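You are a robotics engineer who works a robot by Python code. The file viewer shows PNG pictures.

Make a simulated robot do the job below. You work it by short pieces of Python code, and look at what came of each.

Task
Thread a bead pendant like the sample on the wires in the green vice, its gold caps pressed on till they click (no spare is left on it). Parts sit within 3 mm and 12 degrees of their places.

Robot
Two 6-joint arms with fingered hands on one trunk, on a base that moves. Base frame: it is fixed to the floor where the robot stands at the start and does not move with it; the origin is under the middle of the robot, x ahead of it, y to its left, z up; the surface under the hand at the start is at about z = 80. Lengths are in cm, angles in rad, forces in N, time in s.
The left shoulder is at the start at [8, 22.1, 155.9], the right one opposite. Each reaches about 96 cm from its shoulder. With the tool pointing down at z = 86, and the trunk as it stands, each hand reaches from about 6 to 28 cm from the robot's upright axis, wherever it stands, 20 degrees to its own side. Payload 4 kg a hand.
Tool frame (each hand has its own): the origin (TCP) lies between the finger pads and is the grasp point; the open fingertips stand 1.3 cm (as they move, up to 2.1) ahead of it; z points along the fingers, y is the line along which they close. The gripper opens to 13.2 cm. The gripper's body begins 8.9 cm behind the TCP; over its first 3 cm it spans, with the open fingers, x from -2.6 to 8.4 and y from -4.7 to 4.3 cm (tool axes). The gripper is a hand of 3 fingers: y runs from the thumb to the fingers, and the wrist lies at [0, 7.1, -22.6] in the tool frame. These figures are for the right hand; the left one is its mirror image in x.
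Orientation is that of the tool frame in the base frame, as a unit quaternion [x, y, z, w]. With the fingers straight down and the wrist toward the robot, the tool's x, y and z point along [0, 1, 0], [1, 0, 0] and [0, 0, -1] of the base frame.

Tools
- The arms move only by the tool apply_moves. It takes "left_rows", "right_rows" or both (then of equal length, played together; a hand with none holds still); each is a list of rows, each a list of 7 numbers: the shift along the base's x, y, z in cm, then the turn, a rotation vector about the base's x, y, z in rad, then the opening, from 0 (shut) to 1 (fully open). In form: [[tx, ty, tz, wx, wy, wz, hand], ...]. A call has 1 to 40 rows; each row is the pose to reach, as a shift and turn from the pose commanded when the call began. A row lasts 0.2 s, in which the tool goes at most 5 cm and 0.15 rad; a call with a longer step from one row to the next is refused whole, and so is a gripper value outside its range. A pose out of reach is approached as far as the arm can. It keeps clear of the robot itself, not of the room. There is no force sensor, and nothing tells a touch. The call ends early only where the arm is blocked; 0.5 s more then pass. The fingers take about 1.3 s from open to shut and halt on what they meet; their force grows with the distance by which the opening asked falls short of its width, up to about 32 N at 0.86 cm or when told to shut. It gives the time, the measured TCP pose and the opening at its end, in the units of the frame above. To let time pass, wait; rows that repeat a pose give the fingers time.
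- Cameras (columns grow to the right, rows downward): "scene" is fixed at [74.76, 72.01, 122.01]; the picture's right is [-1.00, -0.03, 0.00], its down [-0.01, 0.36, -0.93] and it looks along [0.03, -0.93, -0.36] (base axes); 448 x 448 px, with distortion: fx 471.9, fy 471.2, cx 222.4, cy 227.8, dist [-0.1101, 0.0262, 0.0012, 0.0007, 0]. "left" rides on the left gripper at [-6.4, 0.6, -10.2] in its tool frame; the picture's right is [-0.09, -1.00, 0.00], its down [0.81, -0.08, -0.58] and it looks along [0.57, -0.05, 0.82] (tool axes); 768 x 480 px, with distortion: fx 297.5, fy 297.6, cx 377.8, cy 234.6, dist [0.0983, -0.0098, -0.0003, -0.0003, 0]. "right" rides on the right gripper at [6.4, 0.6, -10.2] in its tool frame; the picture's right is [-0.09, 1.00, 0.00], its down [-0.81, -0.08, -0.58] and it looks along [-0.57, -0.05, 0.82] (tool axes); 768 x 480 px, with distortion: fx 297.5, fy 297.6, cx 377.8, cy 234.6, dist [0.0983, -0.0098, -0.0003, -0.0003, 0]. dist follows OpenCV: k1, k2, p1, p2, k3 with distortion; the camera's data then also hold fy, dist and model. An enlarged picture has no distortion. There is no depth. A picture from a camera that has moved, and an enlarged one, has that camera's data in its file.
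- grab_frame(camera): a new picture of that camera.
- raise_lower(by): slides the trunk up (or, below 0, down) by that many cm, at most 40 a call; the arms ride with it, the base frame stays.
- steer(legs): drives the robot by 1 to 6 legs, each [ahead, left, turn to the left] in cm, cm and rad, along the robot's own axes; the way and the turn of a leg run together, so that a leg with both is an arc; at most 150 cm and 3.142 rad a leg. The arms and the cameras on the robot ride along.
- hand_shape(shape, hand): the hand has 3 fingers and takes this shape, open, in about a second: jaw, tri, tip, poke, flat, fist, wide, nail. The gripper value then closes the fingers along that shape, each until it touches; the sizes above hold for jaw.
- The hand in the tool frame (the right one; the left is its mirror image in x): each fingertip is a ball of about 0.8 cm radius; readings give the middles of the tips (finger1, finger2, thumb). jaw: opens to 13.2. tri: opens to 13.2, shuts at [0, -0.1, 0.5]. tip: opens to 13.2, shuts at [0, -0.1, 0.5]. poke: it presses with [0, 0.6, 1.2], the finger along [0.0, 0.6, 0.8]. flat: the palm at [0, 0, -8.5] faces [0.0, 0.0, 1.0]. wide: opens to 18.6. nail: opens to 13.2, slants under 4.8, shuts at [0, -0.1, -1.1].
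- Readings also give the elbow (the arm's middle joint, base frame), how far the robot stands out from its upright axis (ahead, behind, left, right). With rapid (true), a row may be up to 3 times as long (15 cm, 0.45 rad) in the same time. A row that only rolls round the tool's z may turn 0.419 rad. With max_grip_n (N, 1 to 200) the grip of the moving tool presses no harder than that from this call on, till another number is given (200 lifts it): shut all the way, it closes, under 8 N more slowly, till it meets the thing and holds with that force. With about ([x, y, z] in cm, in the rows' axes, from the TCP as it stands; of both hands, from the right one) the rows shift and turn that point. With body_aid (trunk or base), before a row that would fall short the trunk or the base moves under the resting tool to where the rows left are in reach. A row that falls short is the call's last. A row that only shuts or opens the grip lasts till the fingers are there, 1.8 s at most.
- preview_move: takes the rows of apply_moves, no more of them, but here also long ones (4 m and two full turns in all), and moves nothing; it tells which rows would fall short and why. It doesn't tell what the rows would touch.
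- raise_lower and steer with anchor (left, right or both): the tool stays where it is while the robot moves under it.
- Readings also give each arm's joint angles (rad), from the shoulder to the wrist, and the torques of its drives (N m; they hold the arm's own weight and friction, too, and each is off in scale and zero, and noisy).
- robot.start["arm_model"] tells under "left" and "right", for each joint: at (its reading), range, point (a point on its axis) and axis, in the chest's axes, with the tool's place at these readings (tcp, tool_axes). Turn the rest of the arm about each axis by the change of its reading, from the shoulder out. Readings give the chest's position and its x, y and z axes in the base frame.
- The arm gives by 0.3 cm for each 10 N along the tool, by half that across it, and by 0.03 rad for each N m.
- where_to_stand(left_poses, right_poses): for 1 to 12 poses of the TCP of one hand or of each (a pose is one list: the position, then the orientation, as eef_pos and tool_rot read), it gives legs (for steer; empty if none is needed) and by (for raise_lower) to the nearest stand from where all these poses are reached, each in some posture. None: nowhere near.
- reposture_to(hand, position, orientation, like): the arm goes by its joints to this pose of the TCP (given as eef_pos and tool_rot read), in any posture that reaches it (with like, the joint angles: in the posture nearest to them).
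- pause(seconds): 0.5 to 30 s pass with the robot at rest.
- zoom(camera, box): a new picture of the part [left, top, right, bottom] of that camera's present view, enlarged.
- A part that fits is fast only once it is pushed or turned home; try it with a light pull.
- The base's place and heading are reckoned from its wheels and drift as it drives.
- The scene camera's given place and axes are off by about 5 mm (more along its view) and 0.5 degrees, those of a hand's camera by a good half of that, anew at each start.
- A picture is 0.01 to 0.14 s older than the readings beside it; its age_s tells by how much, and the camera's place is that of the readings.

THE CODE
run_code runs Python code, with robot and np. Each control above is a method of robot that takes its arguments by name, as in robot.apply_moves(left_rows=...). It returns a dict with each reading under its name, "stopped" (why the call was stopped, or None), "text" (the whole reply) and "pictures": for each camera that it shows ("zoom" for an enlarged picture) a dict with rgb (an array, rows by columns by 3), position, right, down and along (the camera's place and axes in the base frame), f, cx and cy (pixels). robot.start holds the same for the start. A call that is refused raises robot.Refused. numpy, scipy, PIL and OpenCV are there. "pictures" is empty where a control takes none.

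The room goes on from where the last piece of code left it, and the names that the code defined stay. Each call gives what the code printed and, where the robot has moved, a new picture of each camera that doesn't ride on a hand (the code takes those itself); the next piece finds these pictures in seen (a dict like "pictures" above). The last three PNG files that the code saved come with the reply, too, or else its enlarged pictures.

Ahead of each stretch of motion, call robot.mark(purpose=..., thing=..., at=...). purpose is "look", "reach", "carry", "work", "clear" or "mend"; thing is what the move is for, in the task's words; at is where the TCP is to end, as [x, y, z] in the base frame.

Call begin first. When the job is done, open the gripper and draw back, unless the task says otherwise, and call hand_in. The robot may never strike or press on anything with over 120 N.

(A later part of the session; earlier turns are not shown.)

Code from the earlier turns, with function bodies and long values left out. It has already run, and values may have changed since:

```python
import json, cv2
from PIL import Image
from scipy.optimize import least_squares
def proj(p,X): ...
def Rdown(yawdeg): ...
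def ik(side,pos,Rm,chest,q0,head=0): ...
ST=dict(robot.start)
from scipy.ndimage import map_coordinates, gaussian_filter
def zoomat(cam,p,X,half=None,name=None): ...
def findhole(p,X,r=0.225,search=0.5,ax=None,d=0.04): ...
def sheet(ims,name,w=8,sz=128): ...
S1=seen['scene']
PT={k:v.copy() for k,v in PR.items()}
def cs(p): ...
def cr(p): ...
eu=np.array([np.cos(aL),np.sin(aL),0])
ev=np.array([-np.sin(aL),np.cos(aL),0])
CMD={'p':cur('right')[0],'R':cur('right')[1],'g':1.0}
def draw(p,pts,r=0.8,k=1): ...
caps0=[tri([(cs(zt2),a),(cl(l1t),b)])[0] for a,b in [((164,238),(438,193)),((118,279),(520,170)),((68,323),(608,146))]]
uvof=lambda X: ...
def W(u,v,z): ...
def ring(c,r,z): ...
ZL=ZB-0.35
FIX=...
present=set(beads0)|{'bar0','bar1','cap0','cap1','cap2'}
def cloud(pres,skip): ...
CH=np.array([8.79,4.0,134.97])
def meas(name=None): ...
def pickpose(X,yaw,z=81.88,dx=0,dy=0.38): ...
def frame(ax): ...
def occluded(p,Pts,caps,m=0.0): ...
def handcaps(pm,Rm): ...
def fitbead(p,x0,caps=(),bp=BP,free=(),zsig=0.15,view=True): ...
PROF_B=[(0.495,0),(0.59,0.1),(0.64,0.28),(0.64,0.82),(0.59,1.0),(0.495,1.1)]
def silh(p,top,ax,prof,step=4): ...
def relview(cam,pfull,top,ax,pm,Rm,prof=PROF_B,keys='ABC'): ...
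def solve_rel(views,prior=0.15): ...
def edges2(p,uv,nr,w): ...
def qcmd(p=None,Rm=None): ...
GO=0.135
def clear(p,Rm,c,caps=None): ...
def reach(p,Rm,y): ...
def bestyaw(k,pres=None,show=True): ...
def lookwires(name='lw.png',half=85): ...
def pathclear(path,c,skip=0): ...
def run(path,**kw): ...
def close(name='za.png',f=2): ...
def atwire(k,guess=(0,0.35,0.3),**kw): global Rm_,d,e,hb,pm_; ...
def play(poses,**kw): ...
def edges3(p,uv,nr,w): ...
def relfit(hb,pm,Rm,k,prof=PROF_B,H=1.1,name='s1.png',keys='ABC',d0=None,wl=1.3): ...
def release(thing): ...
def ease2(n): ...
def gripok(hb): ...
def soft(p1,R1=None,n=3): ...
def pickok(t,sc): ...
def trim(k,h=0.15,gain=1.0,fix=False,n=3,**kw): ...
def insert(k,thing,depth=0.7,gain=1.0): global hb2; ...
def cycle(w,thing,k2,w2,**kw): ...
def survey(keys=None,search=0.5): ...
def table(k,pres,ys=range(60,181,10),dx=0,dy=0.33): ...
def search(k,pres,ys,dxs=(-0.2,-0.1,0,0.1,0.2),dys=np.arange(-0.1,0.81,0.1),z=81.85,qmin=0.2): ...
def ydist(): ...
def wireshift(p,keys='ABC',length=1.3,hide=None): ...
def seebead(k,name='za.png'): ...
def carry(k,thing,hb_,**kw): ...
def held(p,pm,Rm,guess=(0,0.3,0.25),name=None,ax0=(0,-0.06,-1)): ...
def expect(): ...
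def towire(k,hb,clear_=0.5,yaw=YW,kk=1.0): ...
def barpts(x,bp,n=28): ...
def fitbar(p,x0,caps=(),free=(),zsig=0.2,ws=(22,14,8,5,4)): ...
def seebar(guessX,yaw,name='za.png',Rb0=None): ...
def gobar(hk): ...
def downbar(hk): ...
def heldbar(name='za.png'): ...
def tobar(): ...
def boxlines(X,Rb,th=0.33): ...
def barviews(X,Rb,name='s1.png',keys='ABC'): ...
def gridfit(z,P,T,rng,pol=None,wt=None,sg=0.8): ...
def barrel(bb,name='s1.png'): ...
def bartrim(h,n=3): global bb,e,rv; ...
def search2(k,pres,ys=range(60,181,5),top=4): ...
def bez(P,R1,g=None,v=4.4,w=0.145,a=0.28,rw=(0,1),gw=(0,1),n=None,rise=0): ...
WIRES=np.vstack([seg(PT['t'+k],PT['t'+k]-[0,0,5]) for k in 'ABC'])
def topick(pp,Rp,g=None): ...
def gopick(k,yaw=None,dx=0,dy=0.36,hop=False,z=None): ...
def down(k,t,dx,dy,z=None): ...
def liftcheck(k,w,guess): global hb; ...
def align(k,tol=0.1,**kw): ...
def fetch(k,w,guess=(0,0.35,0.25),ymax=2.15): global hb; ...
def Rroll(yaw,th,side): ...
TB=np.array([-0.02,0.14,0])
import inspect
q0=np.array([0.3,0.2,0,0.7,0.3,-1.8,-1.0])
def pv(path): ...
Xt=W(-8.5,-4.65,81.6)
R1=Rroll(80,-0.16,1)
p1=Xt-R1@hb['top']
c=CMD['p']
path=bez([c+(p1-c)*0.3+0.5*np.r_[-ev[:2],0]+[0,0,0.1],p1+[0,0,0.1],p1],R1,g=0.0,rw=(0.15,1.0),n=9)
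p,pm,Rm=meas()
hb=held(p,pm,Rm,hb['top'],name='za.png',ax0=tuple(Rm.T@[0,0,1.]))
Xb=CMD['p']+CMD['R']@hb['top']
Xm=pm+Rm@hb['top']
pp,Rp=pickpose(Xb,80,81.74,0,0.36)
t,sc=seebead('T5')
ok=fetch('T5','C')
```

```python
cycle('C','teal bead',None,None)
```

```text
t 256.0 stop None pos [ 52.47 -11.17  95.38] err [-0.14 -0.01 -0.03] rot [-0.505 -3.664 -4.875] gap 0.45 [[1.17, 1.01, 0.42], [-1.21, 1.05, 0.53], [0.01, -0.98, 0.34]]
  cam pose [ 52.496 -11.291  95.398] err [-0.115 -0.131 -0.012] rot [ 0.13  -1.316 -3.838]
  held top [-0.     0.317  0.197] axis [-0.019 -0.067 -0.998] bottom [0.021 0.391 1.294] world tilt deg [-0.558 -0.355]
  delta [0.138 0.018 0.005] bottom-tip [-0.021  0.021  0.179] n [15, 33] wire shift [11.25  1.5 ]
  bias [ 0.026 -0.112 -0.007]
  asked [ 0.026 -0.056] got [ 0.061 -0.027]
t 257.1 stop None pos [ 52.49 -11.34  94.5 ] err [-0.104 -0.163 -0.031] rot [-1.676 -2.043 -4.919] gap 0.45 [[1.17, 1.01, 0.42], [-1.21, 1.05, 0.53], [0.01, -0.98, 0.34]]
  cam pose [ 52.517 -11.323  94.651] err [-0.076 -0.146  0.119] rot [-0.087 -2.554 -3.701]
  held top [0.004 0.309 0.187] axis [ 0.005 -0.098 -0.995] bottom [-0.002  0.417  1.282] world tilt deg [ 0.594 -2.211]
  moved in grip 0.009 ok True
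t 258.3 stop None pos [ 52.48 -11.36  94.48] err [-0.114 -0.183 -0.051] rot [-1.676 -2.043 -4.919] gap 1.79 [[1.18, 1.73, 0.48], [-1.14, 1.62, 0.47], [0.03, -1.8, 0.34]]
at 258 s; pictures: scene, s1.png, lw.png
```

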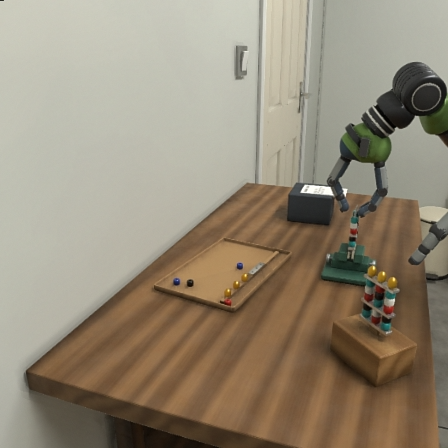

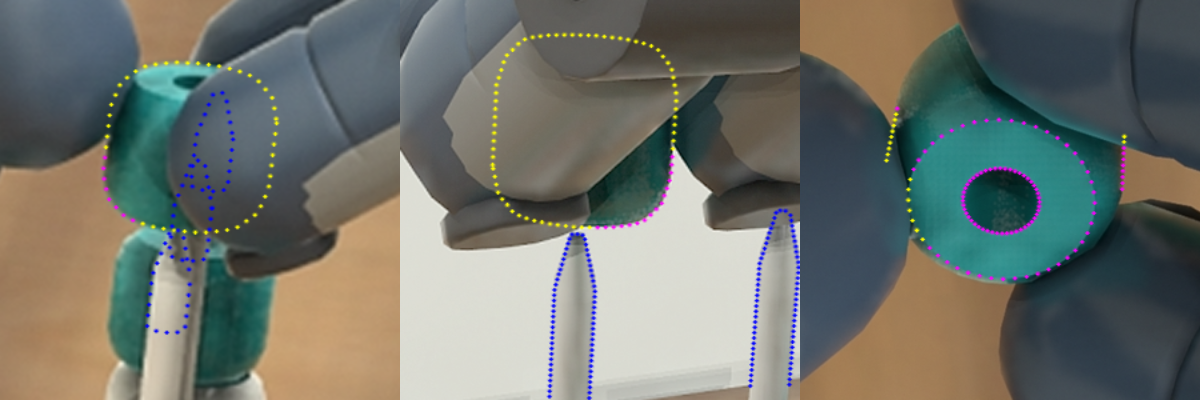

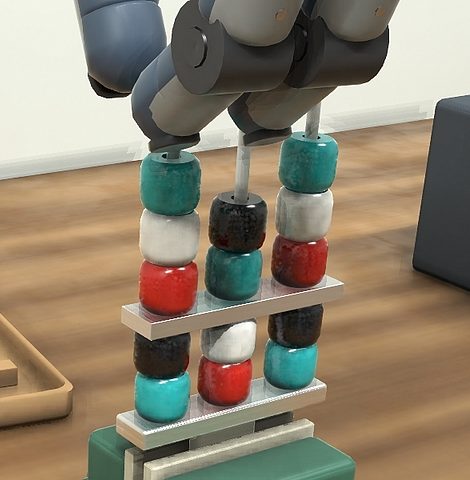

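```python
print(FIX.shape, np.unique(np.round(FIX[:,2],2)), ZL)
OB=cloud({'cap0','cap1','cap2','bar1'},None); OBc=np.vstack([OB[len(FIX):]]+[ring(caps0[i],0.58,z_) for i in (1,2) for z_ in (81.6,81.8,82.0)]+[ring(caps0[i],0.42,82.42) for i in (1,2)])
def tipsR(g): # open (GO) or closed two-tip thumb+finger2
    if g=='open': f=[[1.2,1.68,0.53],[-1.2,1.68,0.53],[0,-1.78,0.4]]
    else: f=[[1.2,0.62,0.5],[-1.2,1.15,0.5],[0,-1.3,0.4]]
    f=np.array(f); return [(f[0],f[0]+[0,1.7,-1.6],0.8),(f[1],f[1]+[0,1.7,-1.6],0.8),(f[2],f[2]+[0,-1.1,-1.75],0.88)]
def pinchpose(u,v,yaw,th,z=81.38):
    R_=Rroll(yaw,th,-1); return W(u,v,z)-R_@[-0.58,0.0,0.46],R_
def ev_(u,v,yaw,th):
    p_,R_=pinchpose(u,v,yaw,th); o=[]
    for g in('open','closed'):
        cp=tipsR(g); o+=[clear(p_,R_,OBc,cp),clear(p_,R_,FIX,cp[0:1]),clear(p_,R_,FIX,cp[1:2]),clear(p_,R_,FIX,cp[2:3])]
    return np.array(o),(p_+R_@tipsR('open')[0][0])[2]-0.8-80.0
res=[]
for u in (-1.5,-1.8,-2.1,-2.4):
  for v in (0.3,0.45,0.6,0.75):
    for yaw in (78,83,88,93):
      for th in (-0.15,0,0.15,0.3):
        o,h=ev_(u,v,yaw,th); res.append((min(o[0]-0.1,o[4]-0.1,o[1],o[2],o[3],o[5]+0.2,o[6],o[7],h),u,v,yaw,th,np.round(o,2),round(h,2)))
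res.sort(key=lambda r:-r[0])
for r in res[:14]:
    p_,R_=pinchpose(*r[1:5]); q,err,_=ik('right',p_,R_,CH,q0); print(round(r[0],2),r[1:],round(err,2),np.round(q[[3,5]],2))
```

```text
(913, 3) [81.25 81.29] 81.25260695586803
0.06 (-2.1, 0.45, 78, -0.15, array([ 0.33,  0.23,  0.07,  0.18,  0.2 , -0.06,  0.12,  0.06]), np.float64(0.16)) 0.0 [ 0.68 -1.84]
0.06 (-2.1, 0.45, 78, 0, array([ 0.16,  0.21,  0.13,  0.19,  0.21, -0.07,  0.12,  0.07]), np.float64(0.51)) 0.0 [ 0.52 -1.8 ]
0.05 (-2.1, 0.45, 83, -0.15, array([ 0.15,  0.32,  0.08,  0.29,  0.31, -0.06,  0.23,  0.18]), np.float64(0.16)) 0.0 [ 0.76 -1.81]
0.03 (-2.4, 0.6, 83, -0.15, array([0.17, 0.46, 0.08, 0.2 , 0.26, 0.09, 0.27, 0.03]), np.float64(0.16)) 0.0 [ 0.79 -1.82]
0.03 (-2.1, 0.6, 83, -0.15, array([0.28, 0.46, 0.08, 0.2 , 0.43, 0.09, 0.27, 0.03]), np.float64(0.16)) 0.0 [ 0.77 -1.81]
0.0 (-2.1, 0.6, 83, 0, array([0.1 , 0.45, 0.14, 0.2 , 0.43, 0.09, 0.33, 0.04]), np.float64(0.51)) 0.0 [ 0.61 -1.8 ]
-0.03 (-2.1, 0.3, 78, -0.15, array([ 0.2 ,  0.09,  0.07,  0.3 ,  0.09, -0.2 , -0.03,  0.21]), np.float64(0.16)) 0.0 [ 0.67 -1.83]
-0.03 (-1.8, 0.45, 78, 0.15, array([ 0.09,  0.26, -0.03,  0.19,  0.42, -0.01,  0.13,  0.07]), np.float64(0.86)) 0.71 [ 0.21 -1.69]
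-0.05 (-1.8, 0.6, 83, 0.15, array([ 0.05,  0.49, -0.03,  0.21,  0.4 ,  0.13,  0.33,  0.05]), np.float64(0.86)) 0.41 [ 0.21 -1.66]
-0.05 (-1.8, 0.6, 88, 0, array([ 0.11,  0.53, -0.05,  0.25,  0.49,  0.08,  0.19,  0.16]), np.float64(0.51)) 0.0 [ 0.65 -1.76]
-0.07 (-2.4, 0.45, 78, 0, array([ 0.06,  0.21,  0.26,  0.19,  0.03, -0.07,  0.12,  0.07]), np.float64(0.51)) 0.0 [ 0.55 -1.82]
-0.07 (-2.1, 0.3, 83, -0.15, array([ 0.03,  0.17,  0.08,  0.14,  0.19, -0.2 ,  0.08,  0.3 ]), np.float64(0.16)) 0.0 [ 0.75 -1.8 ]
-0.07 (-2.4, 0.45, 83, -0.15, array([ 0.03,  0.32,  0.21,  0.29,  0.13, -0.06,  0.23,  0.18]), np.float64(0.16)) 0.0 [ 0.78 -1.81]
-0.07 (-2.1, 0.3, 78, 0, array([ 0.03,  0.06,  0.11,  0.29,  0.1 , -0.22, -0.03,  0.21]), np.float64(0.51)) 0.0 [ 0.5 -1.8]
at 258 s; pictures: none, as the robot has not moved
```

```python
present.discard('T5')
zz=cs(zoomat('scene',S1,PT['R4'])); Xn,uv,sc,v=findhole(zz,PT['R4'],r=0.205,search=0.4,d=0.05); print(Xn-PT['R4'],sc)
Rp=Rdown(148); GP=0.6; th_=np.array([0,-(0.9+6.6*GP),0.42])
pp=W(1.65,-0.35,83.3)+TB-Rp@th_; print(pp, pp+Rp@[0,4.8,0.5])
c=CMD['p']+[0,0,1.3]
path=bez([c+[0,0,2.5],c+[2,1,4.5],pp+[0,0,11],pp+[0,0,5],pp+[0,0,2.5],pp],Rp,g=GP,rw=(0.1,0.85),gw=(0.2,0.75),v=4.2,rise=1.3); pv(path)
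wc=pathclear(path,WIRES); print(np.round(wc[:8],2),[round(g,2) for _,_,g in path[:9]])
robot.mark(purpose='reach',thing='red bead',at=(pp-[0,0,1.1]).tolist()); run(path)
t,sc=seebead('R4'); print(t, ST['right_fingertips'])
p,pm,Rm=meas('s0.png'); zoomat('right',p,W(-0.5,0,81.6),half=90,name='za.png')
zoomat('scene',S1,PT['R4'],half=30,name='zb.png')
```

```text
[-0.025 -0.015  0.   ] 1.1000359058380127
[72.86   5.597 83.72 ] [68.79   8.141 83.22 ]
14 [4.145 0.04 ] every row is in reach
right fingertips at the last pose, as now bent (base frame): [[70.7, 5.4, 83.2], [72.1, 7.4, 83.2], [74.3, 4.5, 83.4]]
[0.85 1.21 2.11 4.4  7.79 9.   9.   9.  ] [0.14, 0.14, 0.14, 0.24, 0.34, 0.44, 0.54, 0.6, 0.6]
t 261.6 stop None pos [72.89  5.53 83.71] err [ 0.03  -0.067 -0.01 ] rot [-0.779 -2.718 -4.502] gap 7.97 [[1.16, 4.75, 0.59], [-1.2, 4.71, 0.51], [0.01, -4.85, 0.41]]
  cam pose [72.869  5.461 83.853] err [ 0.008 -0.136  0.133] rot [-0.059 -3.425 -4.574]
  bead in tool [ 1.629 -4.65   2.26 ] by size [ 1.731 -4.526  1.973] tilt [0.926 0.34 ] score 0.74 vs map [0.005 0.025 0.   ]
[ 1.68  -4.588  2.117] [[1.16, 4.75, 0.59], [-1.2, 4.71, 0.51], [0.01, -4.85, 0.41]]
  cam pose [72.869  5.461 83.853] err [ 0.008 -0.136  0.133] rot [-0.059 -3.425 -4.574]
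at 262 s; pictures: scene, s0.png, za.png, zb.png
```

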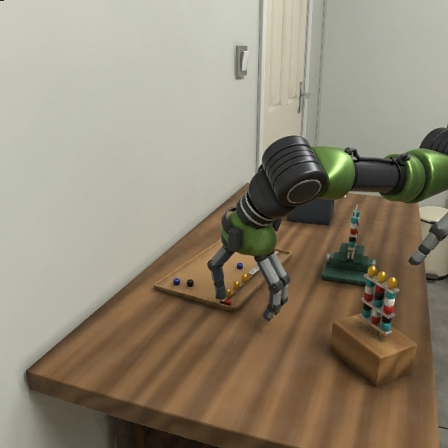

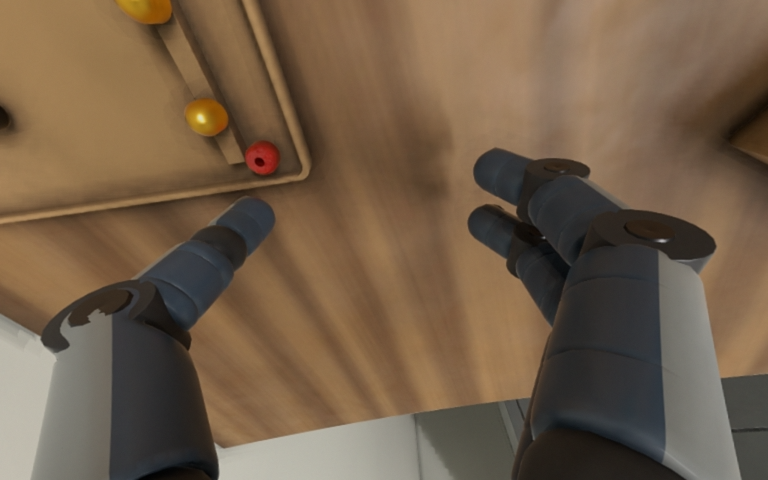

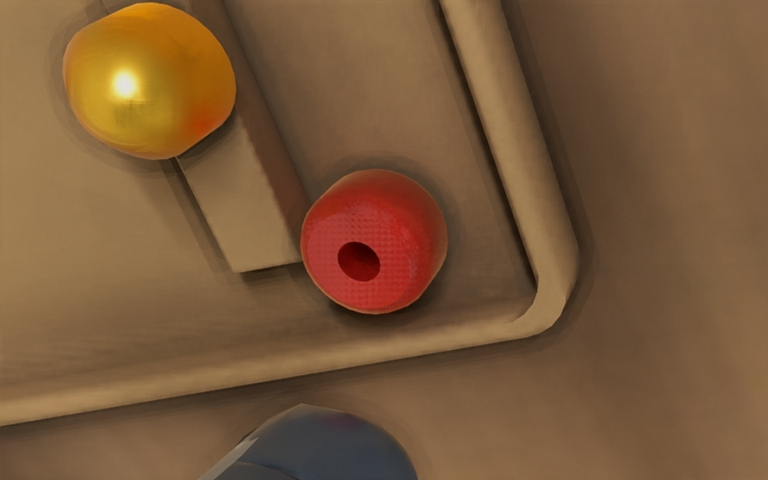

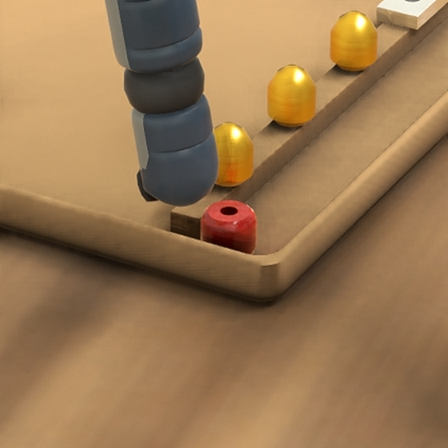

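```python
PH=(p,pm,Rm); ZC=[cr(zoomat('right',p,caps0[i][:2].tolist()+[82.0],half=64)) for i in (1,2)]
ZS=[cs(zoomat('scene',S1,np.r_[caps0[i][:2],82.0],half=25)) for i in range(3)]
ims=[]
for i in range(3):
    c=proj(ZS[i],np.r_[caps0[i][:2],81.95]).astype(int); ims.append(ZS[i]['rgb'][c[1]-60:c[1]+60,c[0]-60:c[0]+60])
sheet(ims,'s0.png',w=3,sz=400); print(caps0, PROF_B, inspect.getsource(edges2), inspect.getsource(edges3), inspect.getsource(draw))
im=cr(zoomat('right',p,W(-0.5,0,81.6),half=90)); I=im['rgb'].copy()
for q in proj(im,FIX): cv2.circle(I,(int(q[0]),int(q[1])),1,(0,0,255),-1)
Image.fromarray(I).save('s1.png')
```

```text
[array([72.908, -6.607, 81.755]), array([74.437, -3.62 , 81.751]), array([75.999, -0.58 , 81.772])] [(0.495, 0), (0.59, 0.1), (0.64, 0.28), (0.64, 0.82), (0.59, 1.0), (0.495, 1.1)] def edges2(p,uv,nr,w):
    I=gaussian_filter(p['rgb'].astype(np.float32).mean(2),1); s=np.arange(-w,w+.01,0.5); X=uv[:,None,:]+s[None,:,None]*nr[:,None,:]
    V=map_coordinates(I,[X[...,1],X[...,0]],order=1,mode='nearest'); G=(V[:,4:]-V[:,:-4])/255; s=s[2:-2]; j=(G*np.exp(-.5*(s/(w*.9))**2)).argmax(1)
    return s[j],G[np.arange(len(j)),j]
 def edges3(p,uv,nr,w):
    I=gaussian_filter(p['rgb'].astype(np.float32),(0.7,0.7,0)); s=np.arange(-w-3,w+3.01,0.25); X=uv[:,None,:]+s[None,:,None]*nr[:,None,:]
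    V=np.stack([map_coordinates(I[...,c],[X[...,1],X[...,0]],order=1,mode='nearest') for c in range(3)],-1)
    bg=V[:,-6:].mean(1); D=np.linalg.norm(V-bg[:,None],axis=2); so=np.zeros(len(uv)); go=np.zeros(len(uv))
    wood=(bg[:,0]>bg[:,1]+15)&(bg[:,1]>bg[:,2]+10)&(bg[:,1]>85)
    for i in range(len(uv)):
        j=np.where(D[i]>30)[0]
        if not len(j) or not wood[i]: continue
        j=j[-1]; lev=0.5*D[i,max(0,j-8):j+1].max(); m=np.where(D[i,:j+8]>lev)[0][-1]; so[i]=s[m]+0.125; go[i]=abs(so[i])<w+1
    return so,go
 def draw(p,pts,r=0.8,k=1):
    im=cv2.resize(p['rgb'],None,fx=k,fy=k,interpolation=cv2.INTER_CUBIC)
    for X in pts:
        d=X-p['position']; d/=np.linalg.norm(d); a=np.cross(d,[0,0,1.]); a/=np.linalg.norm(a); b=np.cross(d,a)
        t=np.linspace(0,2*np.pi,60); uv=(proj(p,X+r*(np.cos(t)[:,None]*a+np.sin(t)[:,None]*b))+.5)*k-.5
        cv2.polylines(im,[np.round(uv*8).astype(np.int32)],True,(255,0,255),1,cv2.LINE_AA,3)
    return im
at 262 s; pictures: s0.png, s1.png
```

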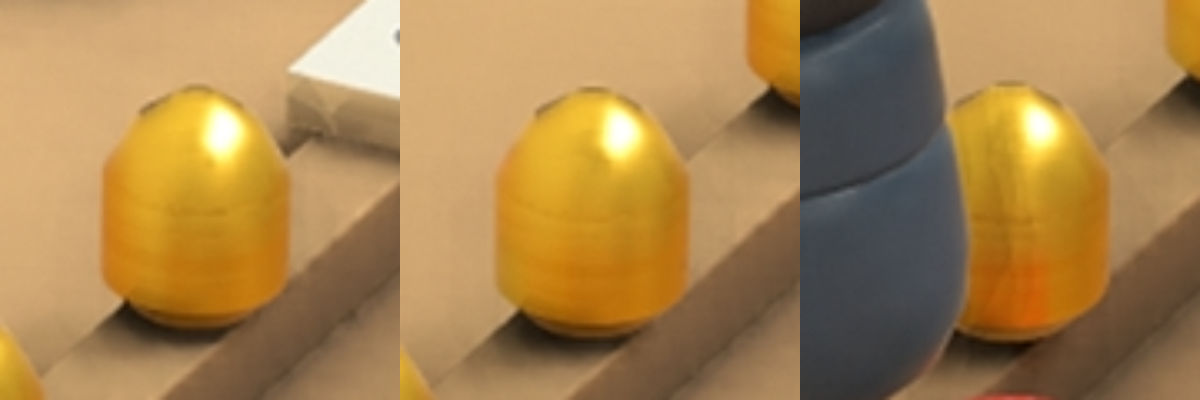

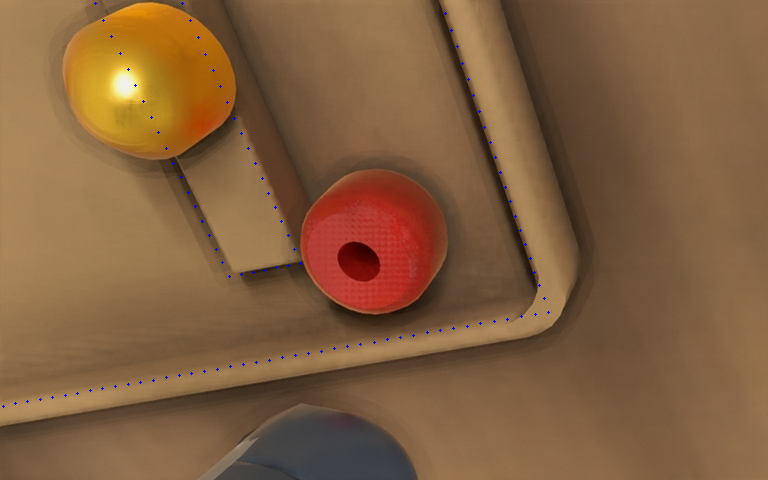

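```python
def capprof(c): # from bottom (h negative = up), c=(r0,h1,R,h2,r3,h3,r4,h4)
    return [(c[0],0),(c[2],-c[1]),(c[2],-c[3]),(c[4],-c[5]),(c[6],-c[7])]
def goldness(rgb):
    I=gaussian_filter(rgb.astype(np.float32),(0.8,0.8,0)); return ((I[...,0]+I[...,1])/2-I[...,2])/((I[...,0]+I[...,1])/2+20)
def goldedge(z,U,N,w):
    G=goldness(z['rgb']); s=np.arange(-w,w+.01,0.25); X=U[:,None,:]+s[None,:,None]*N[:,None,:]
    V=map_coordinates(G,[X[...,1],X[...,0]],order=1,mode='nearest'); D=V[:,:-8]-V[:,8:]; s=s[4:-4]; j=(D*np.exp(-.5*(s/w)**2)).argmax(1); return s[j],D[np.arange(len(j)),j]
def sil(z,B,ax,c,step=3):
    U,N,X=silh(z,B,ax,capprof(c),step); N*=np.sign(((U-U.mean(0))*N).sum(1))[:,None]; return U,N,X
def capsupport(z,B,ax,c,N):
    a,b,ax=frame(np.array(ax,float)); t=np.linspace(0,2*np.pi,72,endpoint=False); cir=np.cos(t)[:,None]*a+np.sin(t)[:,None]*b
    return (proj(z,np.vstack([B+r_*cir-h*ax for r_,h in capprof(c)]))@N.T).max(0)
CP=np.array([0.45,0.15,0.58,0.88,0.33,1.33,0.1,1.48]); CB=[np.r_[c_[:2],ZL] for c_ in caps0]
views=[(ZS[0],0),(ZS[1],1),(ZS[2],2),(ZC[0],1),(ZC[1],2)]; off=np.zeros(2)
for w in (14,8,5,4):
    obs=[]
    for z,i in views:
        U,N,X=sil(z,CB[i],[0,0,1],CP); s,g=goldedge(z,U,N,w*(1 if z['f']>4000 else 1.5)); obs.append((z,i,U+s[:,None]*N,N,np.clip((g-0.05)/0.1,0,1)*~occluded(z,X,handcaps(PH[1],PH[2]),0.15)))
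    def f(x):
        r=[wt*(capsupport(z,np.r_[x[8+2*i:10+2*i],ZL],[0,0,1],x[:8],N)-(T*N).sum(1))*np.linalg.norm(CB[i]-z['position'])/z['f']/0.015 for z,i,T,N,wt in obs]
        return np.r_[np.concatenate(r),(x[:8]-[0.45,0.15,0.58,0.88,0.33,1.33,0.1,1.48])/0.08]
    x=least_squares(f,np.r_[CP,np.ravel([b[:2] for b in CB])],loss='soft_l1').x; CP=x[:8]; CB=[np.r_[x[8+2*i:10+2*i],ZL] for i in range(3)]
print(CP,CB,[uvof(b) for b in CB]); ims=[]
for z,i in views:
    U,N,X=sil(z,CB[i],[0,0,1],CP); h=60 if z['f']>4000 else 150; c=U.mean(0).astype(int); K=300/(2*h)
    im=cv2.resize(cv2.copyMakeBorder(z['rgb'],h,h,h,h,cv2.BORDER_CONSTANT)[c[1]:c[1]+2*h,c[0]:c[0]+2*h],(300,300),interpolation=cv2.INTER_CUBIC)
    for q in (U-c+h+.5)*K-.5: cv2.circle(im,(int(q[0]*8),int(q[1]*8)),7,(0,0,255),-1,cv2.LINE_AA,3)
    ims.append(im)
sheet(ims,'s0.png',w=3,sz=360)
```

```text
[0.433 0.149 0.601 0.783 0.441 1.127 0.156 1.371] [array([72.948, -6.701, 81.253]), array([74.5  , -3.71 , 81.253]), array([75.989, -0.681, 81.253])] [array([-8.725, -1.143]), array([-5.355, -1.15 ]), array([-1.981, -1.084])]
at 262 s; pictures: s0.png
```

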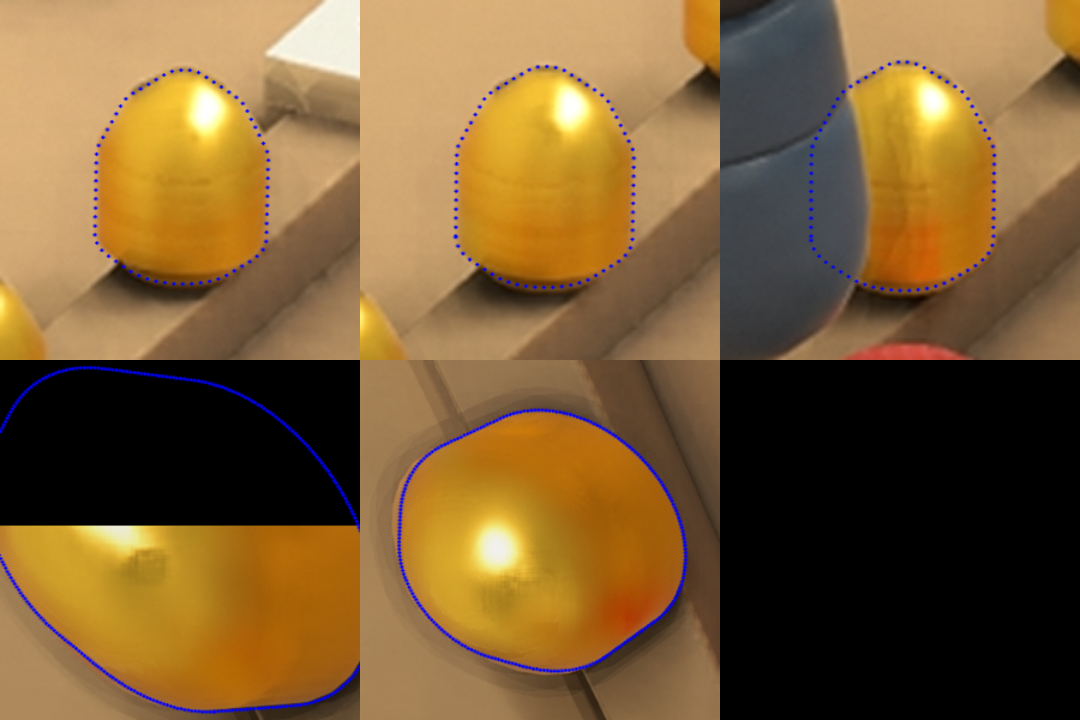

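```python
caps0=[np.r_[b[:2],81.75] for b in CB]
def thumb(name='zb.png',k=2):
    global p,pm,Rm
    p,pm,Rm=meas(); T=pm+Rm@np.array(ST['right_fingertips'])[2]; z=cs(zoomat('scene',S1,T-[0,0,0.5],half=25)); Image.fromarray(draw(z,[T],0.88,k)[148:748,148:748]).save(name); print('  thumb uv',uvof(T),'z',T[2]); return T
T=thumb('s0.png')
Tt=W(1.5,-0.35,82.32); tg=CMD['p']+(Tt-T); print(tg)
play(soft(tg,n=4)); T=thumb(); t,sc=seebead('R4')
```

```text
cam pose [72.869  5.461 83.853] err [ 0.008 -0.136  0.133] rot [-0.059 -3.425 -4.574]
  thumb uv [ 1.617 -0.326] z 83.45735877712136
[72.828  5.483 82.583]
t 262.7 stop None pos [72.74  5.48 82.68] err [-0.088 -0.003  0.097] rot [-0.779 -2.718 -4.502] gap 7.97 [[1.16, 4.75, 0.59], [-1.2, 4.71, 0.51], [0.01, -4.85, 0.41]]
  cam pose [72.844  5.447 82.795] err [ 0.016 -0.036  0.213] rot [-2.296 -1.819 -4.992]
  thumb uv [ 1.59  -0.311] z 82.39885909588706
  cam pose [72.844  5.447 82.795] err [ 0.016 -0.036  0.213] rot [-2.296 -1.819 -4.992]
  bead in tool [ 1.537 -4.724  1.206] by size [ 1.627 -4.603  0.961] tilt [1.204 0.308] score 0.67 vs map [0.085 0.045 0.   ]
at 263 s; pictures: scene, s0.png, zb.png, za.png
```

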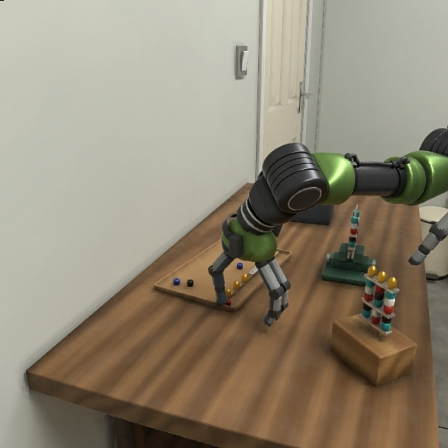

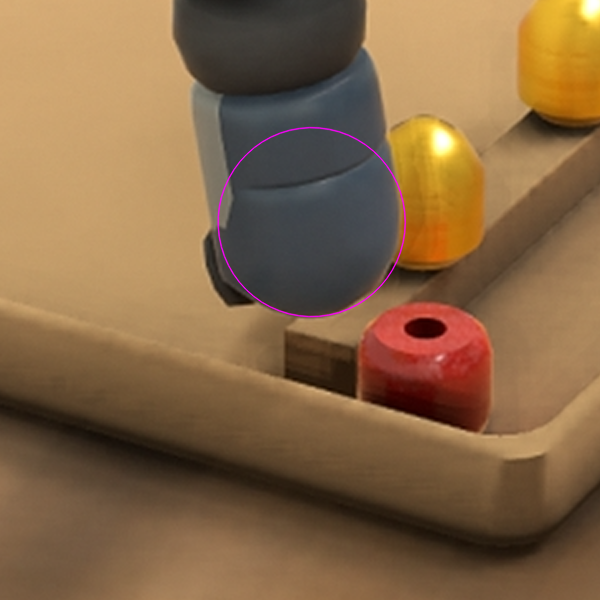

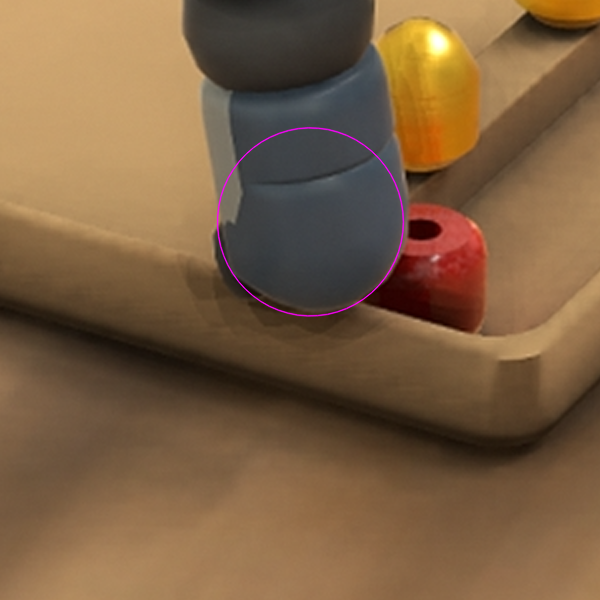

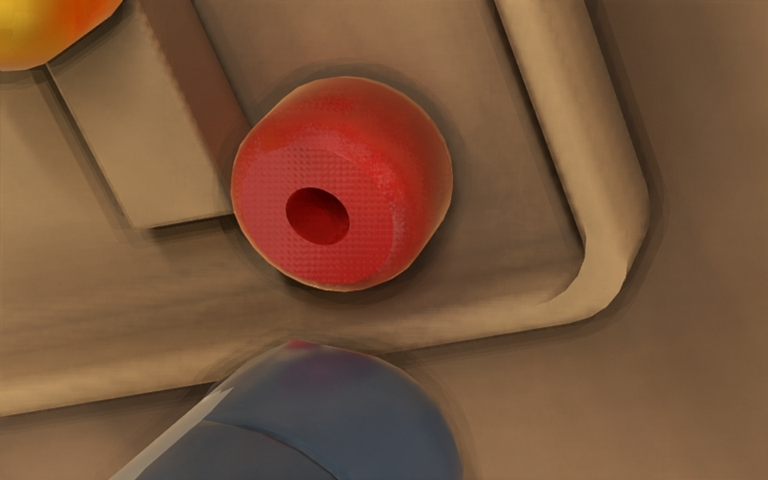

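```python
T0=W(1.53,-0.31,82.40); c=CMD['p'].copy()
way=[(1.3,-0.3,82.23),(1.0,-0.22,82.17),(0.6,-0.07,82.17),(0.2,0.09,82.17),(-0.08,0.2,82.17),(-0.15,0.23,82.17)]
path=[(c+W(*w_)-T0,CMD['R'],GP) for w_ in way]
robot.mark(purpose='work',thing='red bead',at=path[-1][0].tolist()); run(path)
def locate(k,guess,name='za.png'):
    global p,pm,Rm
    p,pm,Rm=meas(); z=cr(zoomat('right',p,guess,half=70)); Xn,uv,sc,v=findhole(z,guess,r=0.205,search=0.7,d=0.035)
    x,bp,im=fitbead(z,[*Xn,0,0],handcaps(pm,Rm),zsig=0.1); I=z['rgb'].copy()
    for q in np.vstack([proj(z,FIX),sil(z,CB[2],[0,0,1],CP,8)[0],proj(z,ring(Xn,0.205,81.6))]): cv2.circle(I,(int(q[0]),int(q[1])),1,(0,0,255),-1)
    Image.fromarray(I).save(name); print('  bead uv',uvof(Xn),'score',round(sc,2),'tilt',np.degrees(x[3:]),'tool',Rm.T@(Xn-pm)); return Xn
T=thumb(); Xn=locate('R4',W(-1.2,0.4,81.6))
```

```text
t 264.1 stop None pos [71.53  4.24 82.4 ] err [-0.048  0.003  0.047] rot [-0.779 -2.718 -4.502] gap 7.91 [[1.16, 4.75, 0.59], [-1.2, 4.71, 0.51], [0.01, -4.79, 0.46]]
  cam pose [71.685  4.057 82.345] err [ 0.107 -0.18  -0.008] rot [ 0.506 -3.159 -4.413]
  thumb uv [-0.167  0.141] z 81.896497516519
  cam pose [71.685  4.057 82.345] err [ 0.107 -0.18  -0.008] rot [ 0.506 -3.159 -4.413]
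  bead uv [-1.421  0.404] score 0.37 tilt [0.97  0.187] tool [ 1.283 -4.636  0.753]
at 264 s; pictures: scene, zb.png, za.png
```

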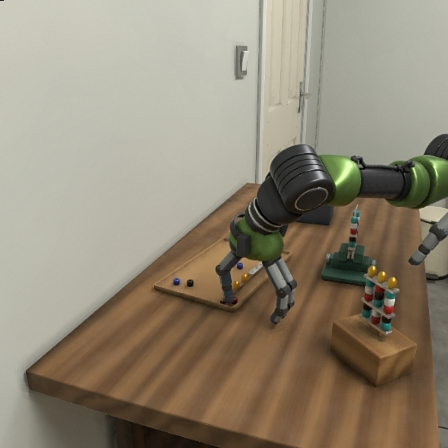

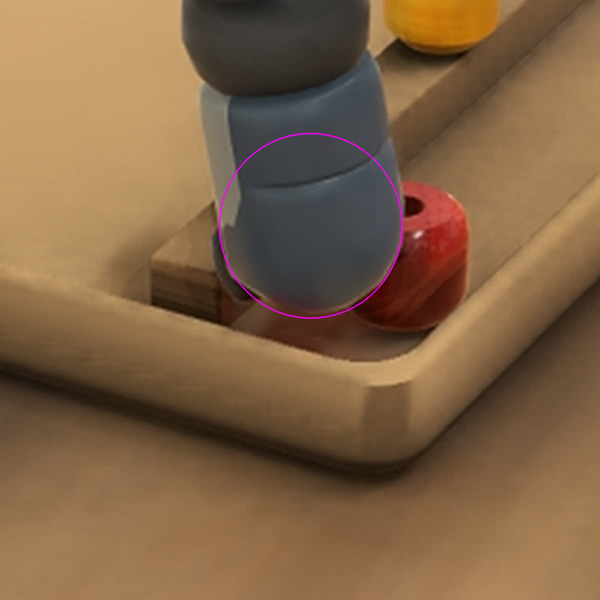

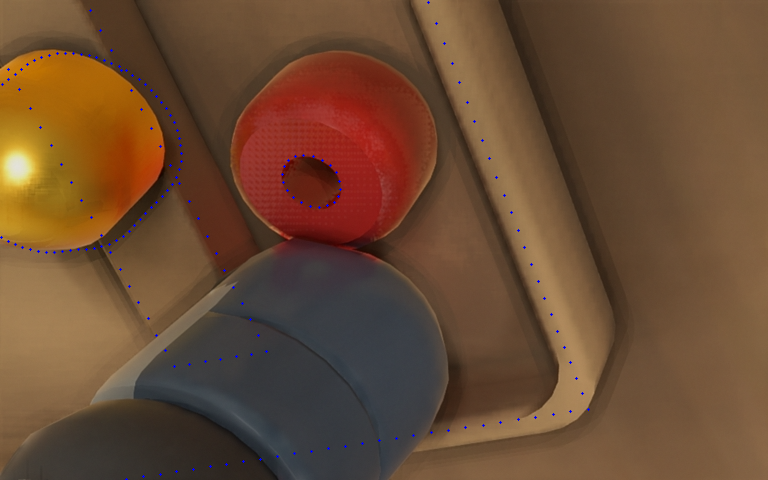

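```python
play(soft(CMD['p']-0.7*eu+0.1*ev,n=3)); T=thumb(); Xn=locate('R4',W(-2.1,0.5,81.6))
```

```text
t 265.1 stop None pos [70.98  3.6  82.28] err [-0.188 -0.061 -0.073] rot [-0.78  -2.72  -3.536] gap 7.9 [[1.16, 4.75, 0.59], [-1.2, 4.71, 0.51], [0.01, -4.79, 0.46]]
  cam pose [71.236  3.473 82.192] err [ 0.068 -0.188 -0.16 ] rot [-1.102 -4.532 -3.811]
  thumb uv [-0.889  0.272] z 81.7533917605131
  cam pose [71.236  3.473 82.192] err [ 0.068 -0.188 -0.16 ] rot [-1.102 -4.532 -3.811]
  bead uv [-2.202  0.622] score 0.34 tilt [0.838 0.036] tool [ 1.348 -4.553  0.61 ]
at 265 s; pictures: scene, zb.png, za.png
```

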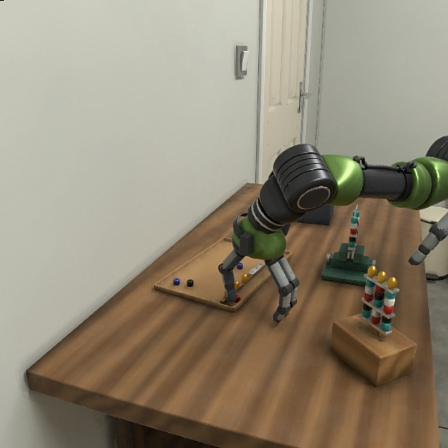

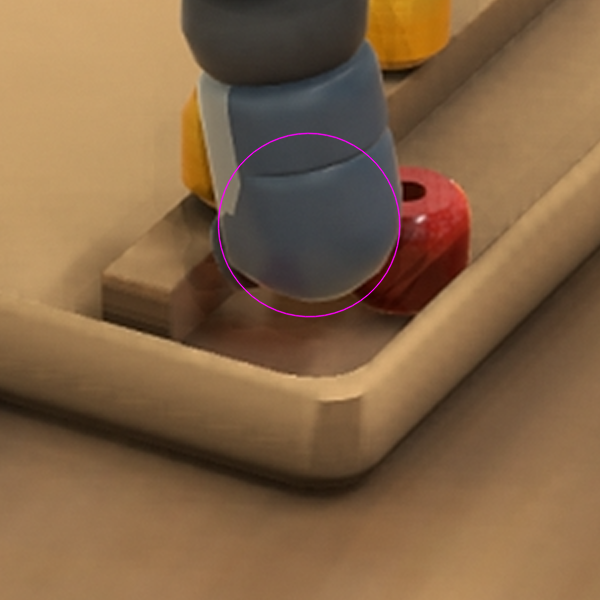

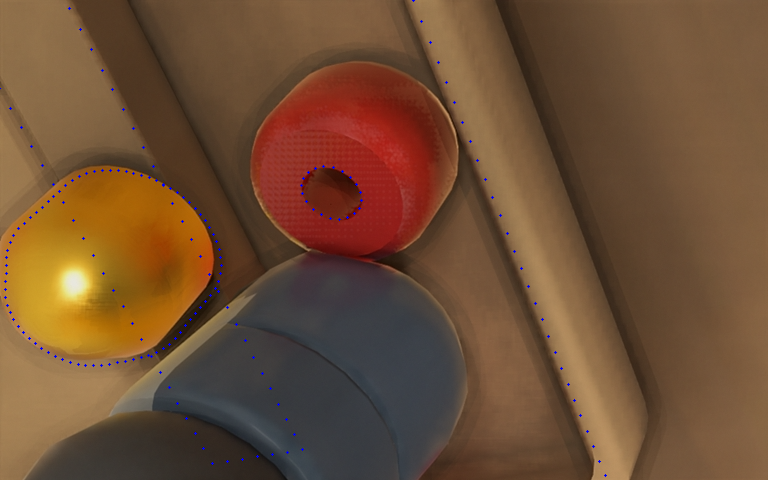

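```python
PT['R4']=W(-2.16,0.65,81.6)
def capcloud(idx): return np.vstack([ring(CB[i],r_,CB[i][2]+h) for i in idx for r_,h in [(0.6,0.15),(0.6,0.45),(0.6,0.78),(0.45,1.13),(0.17,1.4)]])
OBc=capcloud([0,1,2]); res=[]
for v in (0.55,0.65):
  for yaw in (80,83,86,89):
    for th in (-0.18,-0.12,-0.06,0):
        o,h=ev_(-2.16,v,yaw,th); res.append((min(o[0]-0.15,o[4]-0.15,o[1],o[2]+0.05,o[3],o[5]+0.2,o[6],o[7]+0.05,h),v,yaw,th,np.round(o,2),round(h,2)))
res.sort(key=lambda r:-r[0])
for r in res[:6]: print(round(r[0],2),r[1:])
_,vP,yP,thP,_,_=res[0]; pp0,RP=pinchpose(-2.16,vP,yP,thP); pp=pp0+TB+[0,0,1.7]; c=CMD['p']
path=bez([c+0.3*eu+0.15*ev+[0,0,1.5],c+0.3*eu+[0,0,3.6],pp+[0,0,2.2],pp+[0,0,1.0],pp],RP,g=GO,rw=(0.2,0.92),gw=(0.22,0.8),v=2.0); pv(path)
def capsg(g):
    y=0.79+6.6*g; return [(np.array([s*1.2,y,0.53]),np.array([s*1.2,y+1.7,-1.07]),0.8) for s in (1,-1)]+[(np.array([0,-y-0.1,0.4]),np.array([0,-y-0.1-(1.1 if g<0.3 else 0.4),-1.35]),0.88)]
print([round(clear(p_,R_,OBc,capsg(g_)),2) for p_,R_,g_ in path]); print([round(clear(p_,R_,ring(PT['R4'],0.55,81.58),capsg(g_)),2) for p_,R_,g_ in path]); print([round(p_[2],1) for p_,R_,g_ in path])
```

```text
0.13 (0.55, 83, -0.12, array([0.32, 0.41, 0.14, 0.25, 0.43, 0.04, 0.33, 0.08]), np.float64(0.23))
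0.1 (0.55, 83, -0.06, array([0.25, 0.4 , 0.16, 0.25, 0.44, 0.03, 0.33, 0.09]), np.float64(0.37))
0.1 (0.55, 83, -0.18, array([0.38, 0.42, 0.11, 0.25, 0.43, 0.05, 0.3 , 0.08]), np.float64(0.1))
0.07 (0.55, 86, -0.12, array([0.22, 0.45, 0.04, 0.29, 0.5 , 0.03, 0.24, 0.16]), np.float64(0.23))
0.07 (0.55, 80, 0, array([0.29, 0.35, 0.18, 0.16, 0.38, 0.04, 0.26, 0.02]), np.float64(0.51))
0.06 (0.55, 80, -0.06, array([0.36, 0.35, 0.15, 0.16, 0.37, 0.03, 0.26, 0.01]), np.float64(0.37))
19 [0.635 0.138] every row is in reach
right fingertips at the last pose, as now bent (base frame): [[73.2, 4.9, 82.5], [75.6, 4.5, 82.9], [73.2, -4.7, 83.4]]
[np.float64(0.43), np.float64(0.52), np.float64(0.7), np.float64(0.86), np.float64(1.06), np.float64(1.41), np.float64(1.76), np.float64(2.01), np.float64(2.15), np.float64(2.12), np.float64(1.96), np.float64(1.78), np.float64(1.5), np.float64(1.31), np.float64(1.19), np.float64(1.13), np.float64(1.09), np.float64(1.08), np.float64(1.08)]
[np.float64(0.15), np.float64(0.34), np.float64(0.69), np.float64(1.2), np.float64(1.54), np.float64(1.99), np.float64(2.25), np.float64(2.39), np.float64(2.43), np.float64(2.32), np.float64(2.1), np.float64(1.89), np.float64(1.67), np.float64(1.47), np.float64(1.32), np.float64(1.21), np.float64(1.15), np.float64(1.12), np.float64(1.12)]
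[np.float64(82.4), np.float64(82.7), np.float64(83.2), np.float64(83.8), np.float64(84.3), np.float64(84.7), np.float64(85.0), np.float64(85.1), np.float64(85.1), np.float64(85.0), np.float64(84.8), np.float64(84.5), np.float64(84.2), np.float64(83.9), np.float64(83.7), np.float64(83.6), np.float64(83.5), np.float64(83.5), np.float64(83.5)]
at 265 s; pictures: scene
```

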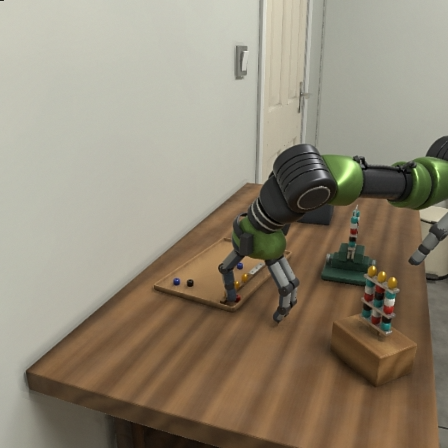

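```python
robot.mark(purpose='reach',thing='red bead',at=pp0.tolist()); run(path)
Xn=locate('R4',PT['R4']); zz=cs(zoomat('scene',S1,PT['R4'],half=25)); f=np.array(ST['right_fingertips'])
Image.fromarray(draw(zz,[pm+Rm@t for t in f],0.82,2)).save('zb.png')
```

```text
t 269.1 stop None pos [73.7  -0.01 83.52] err [-0.116 -0.157  0.046] rot [-6.418  1.626 -6.543] gap 1.8 [[1.21, 1.72, 0.5], [-1.17, 1.77, 0.5], [0.01, -1.74, 0.51]]
  cam pose [73.708 -0.105 83.594] err [-0.108 -0.252  0.12 ] rot [-4.341  1.836 -6.271]
  bead uv [-2.318  0.619] score 0.6 tilt [-0.315  0.159] tool [-0.403  0.096  2.047]
at 269 s; pictures: scene, za.png, zb.png
```

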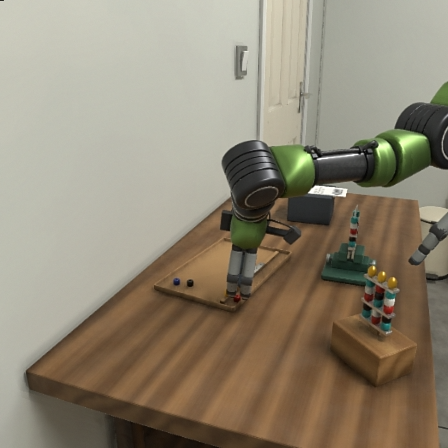

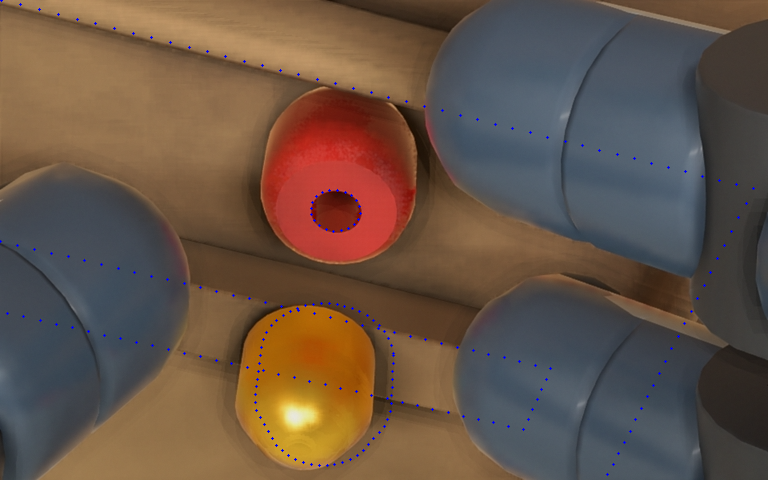

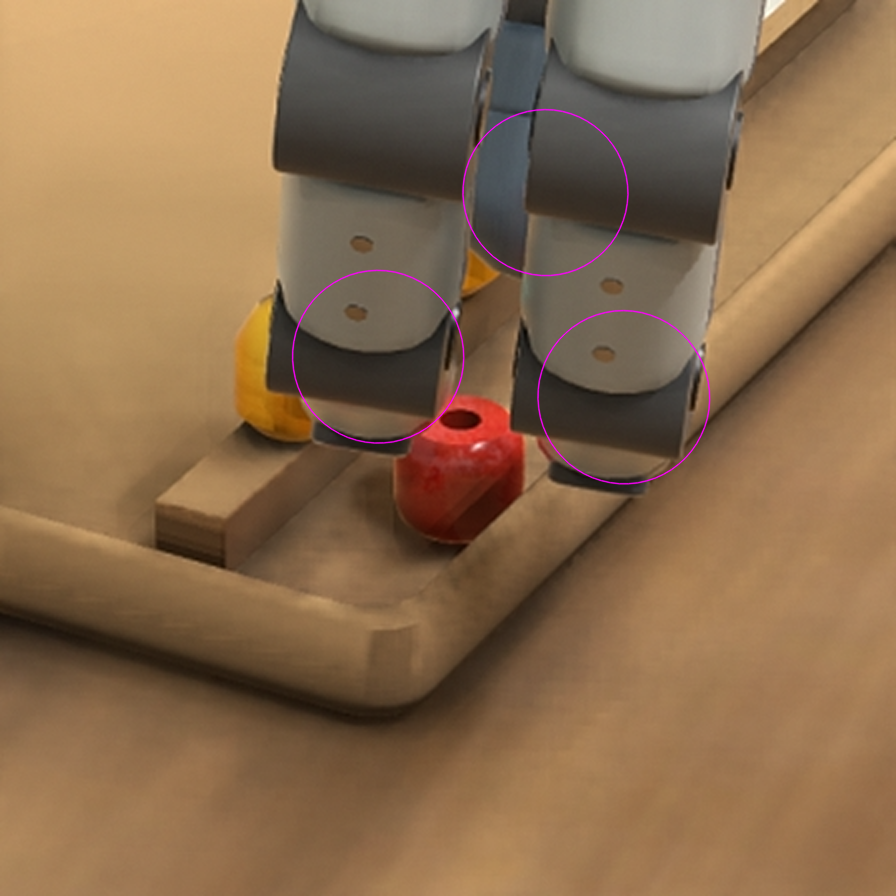

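```python
PT['R4']=W(-2.15,0.62,81.6)
def status(Xn):
    pmap=pm+(PT['R4']-Xn); f=np.array(ST['right_fingertips']); cp=[(f[0],f[0]+[0,1.7,-1.6],0.8),(f[1],f[1]+[0,1.7,-1.6],0.8),(f[2],f[2]+[0,-1.1,-1.75],0.88)]
    want=W(-2.15,0.55,81.38)-Rm@[-0.58,0.0,0.48]; dv=want-pmap
    print('  tips uvz',[np.round(np.r_[uvof(pmap+Rm@t),(pmap+Rm@t)[2]],2) for t in f],'to go uv',np.round([dv@eu,dv@ev,dv[2]],2))
    p2=np.r_[pmap[:2],want[2]]; print('  clr if straight down: caps',round(clear(p2,Rm,OBc,cp),2),'fix',[round(clear(p2,Rm,FIX,cp[i:i+1]),2) for i in range(3)],'bead',[round(clear(p2,Rm,ring(PT['R4'],0.64,81.3),cp[i:i+1]),2) for i in range(3)])
    return dv
dv=status(Xn); play(soft(CMD['p']+[dv[0],dv[1],-1.0],n=4)); Xn=locate('R4',PT['R4']); dv=status(Xn)
zz=cs(zoomat('scene',S1,PT['R4'],half=25)); Image.fromarray(draw(zz,[pm+(PT['R4']-Xn)+Rm@t for t in np.array(ST['right_fingertips'])],0.82,2)[148:748,148:748]).save('zb.png')
```

```text
tips uvz [array([-1.15,  2.86, 82.87]), array([-0.29,  0.65, 83.13]), array([-3.99,  0.57, 83.18])] to go uv [ 0.01 -0.06 -1.8 ]
  clr if straight down: caps 0.38 fix [np.float64(0.48), np.float64(0.06), np.float64(0.16)] bead [np.float64(1.03), np.float64(0.43), np.float64(0.34)]
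t 270.2 stop None pos [73.74  0.14 82.56] err [-0.131  0.015  0.086] rot [-6.418  1.626 -6.543] gap 1.8 [[1.21, 1.72, 0.5], [-1.17, 1.77, 0.5], [0.01, -1.74, 0.51]]
  cam pose [73.782 -0.034 82.582] err [-0.09  -0.159  0.108] rot [-2.567  2.956 -4.322]
  bead uv [-2.23   0.764] score 0.57 tilt [-2.336  1.99 ] tool [-0.343  0.09   1.021]
  tips uvz [array([-1.15,  2.68, 81.87]), array([-0.28,  0.48, 82.11]), array([-3.98,  0.39, 82.17])] to go uv [-0.    0.12 -0.79]
  clr if straight down: caps 0.23 fix [np.float64(0.31), np.float64(0.1), np.float64(0.27)] bead [np.float64(0.87), np.float64(0.44), np.float64(0.33)]
at 270 s; pictures: scene, za.png, zb.png
```

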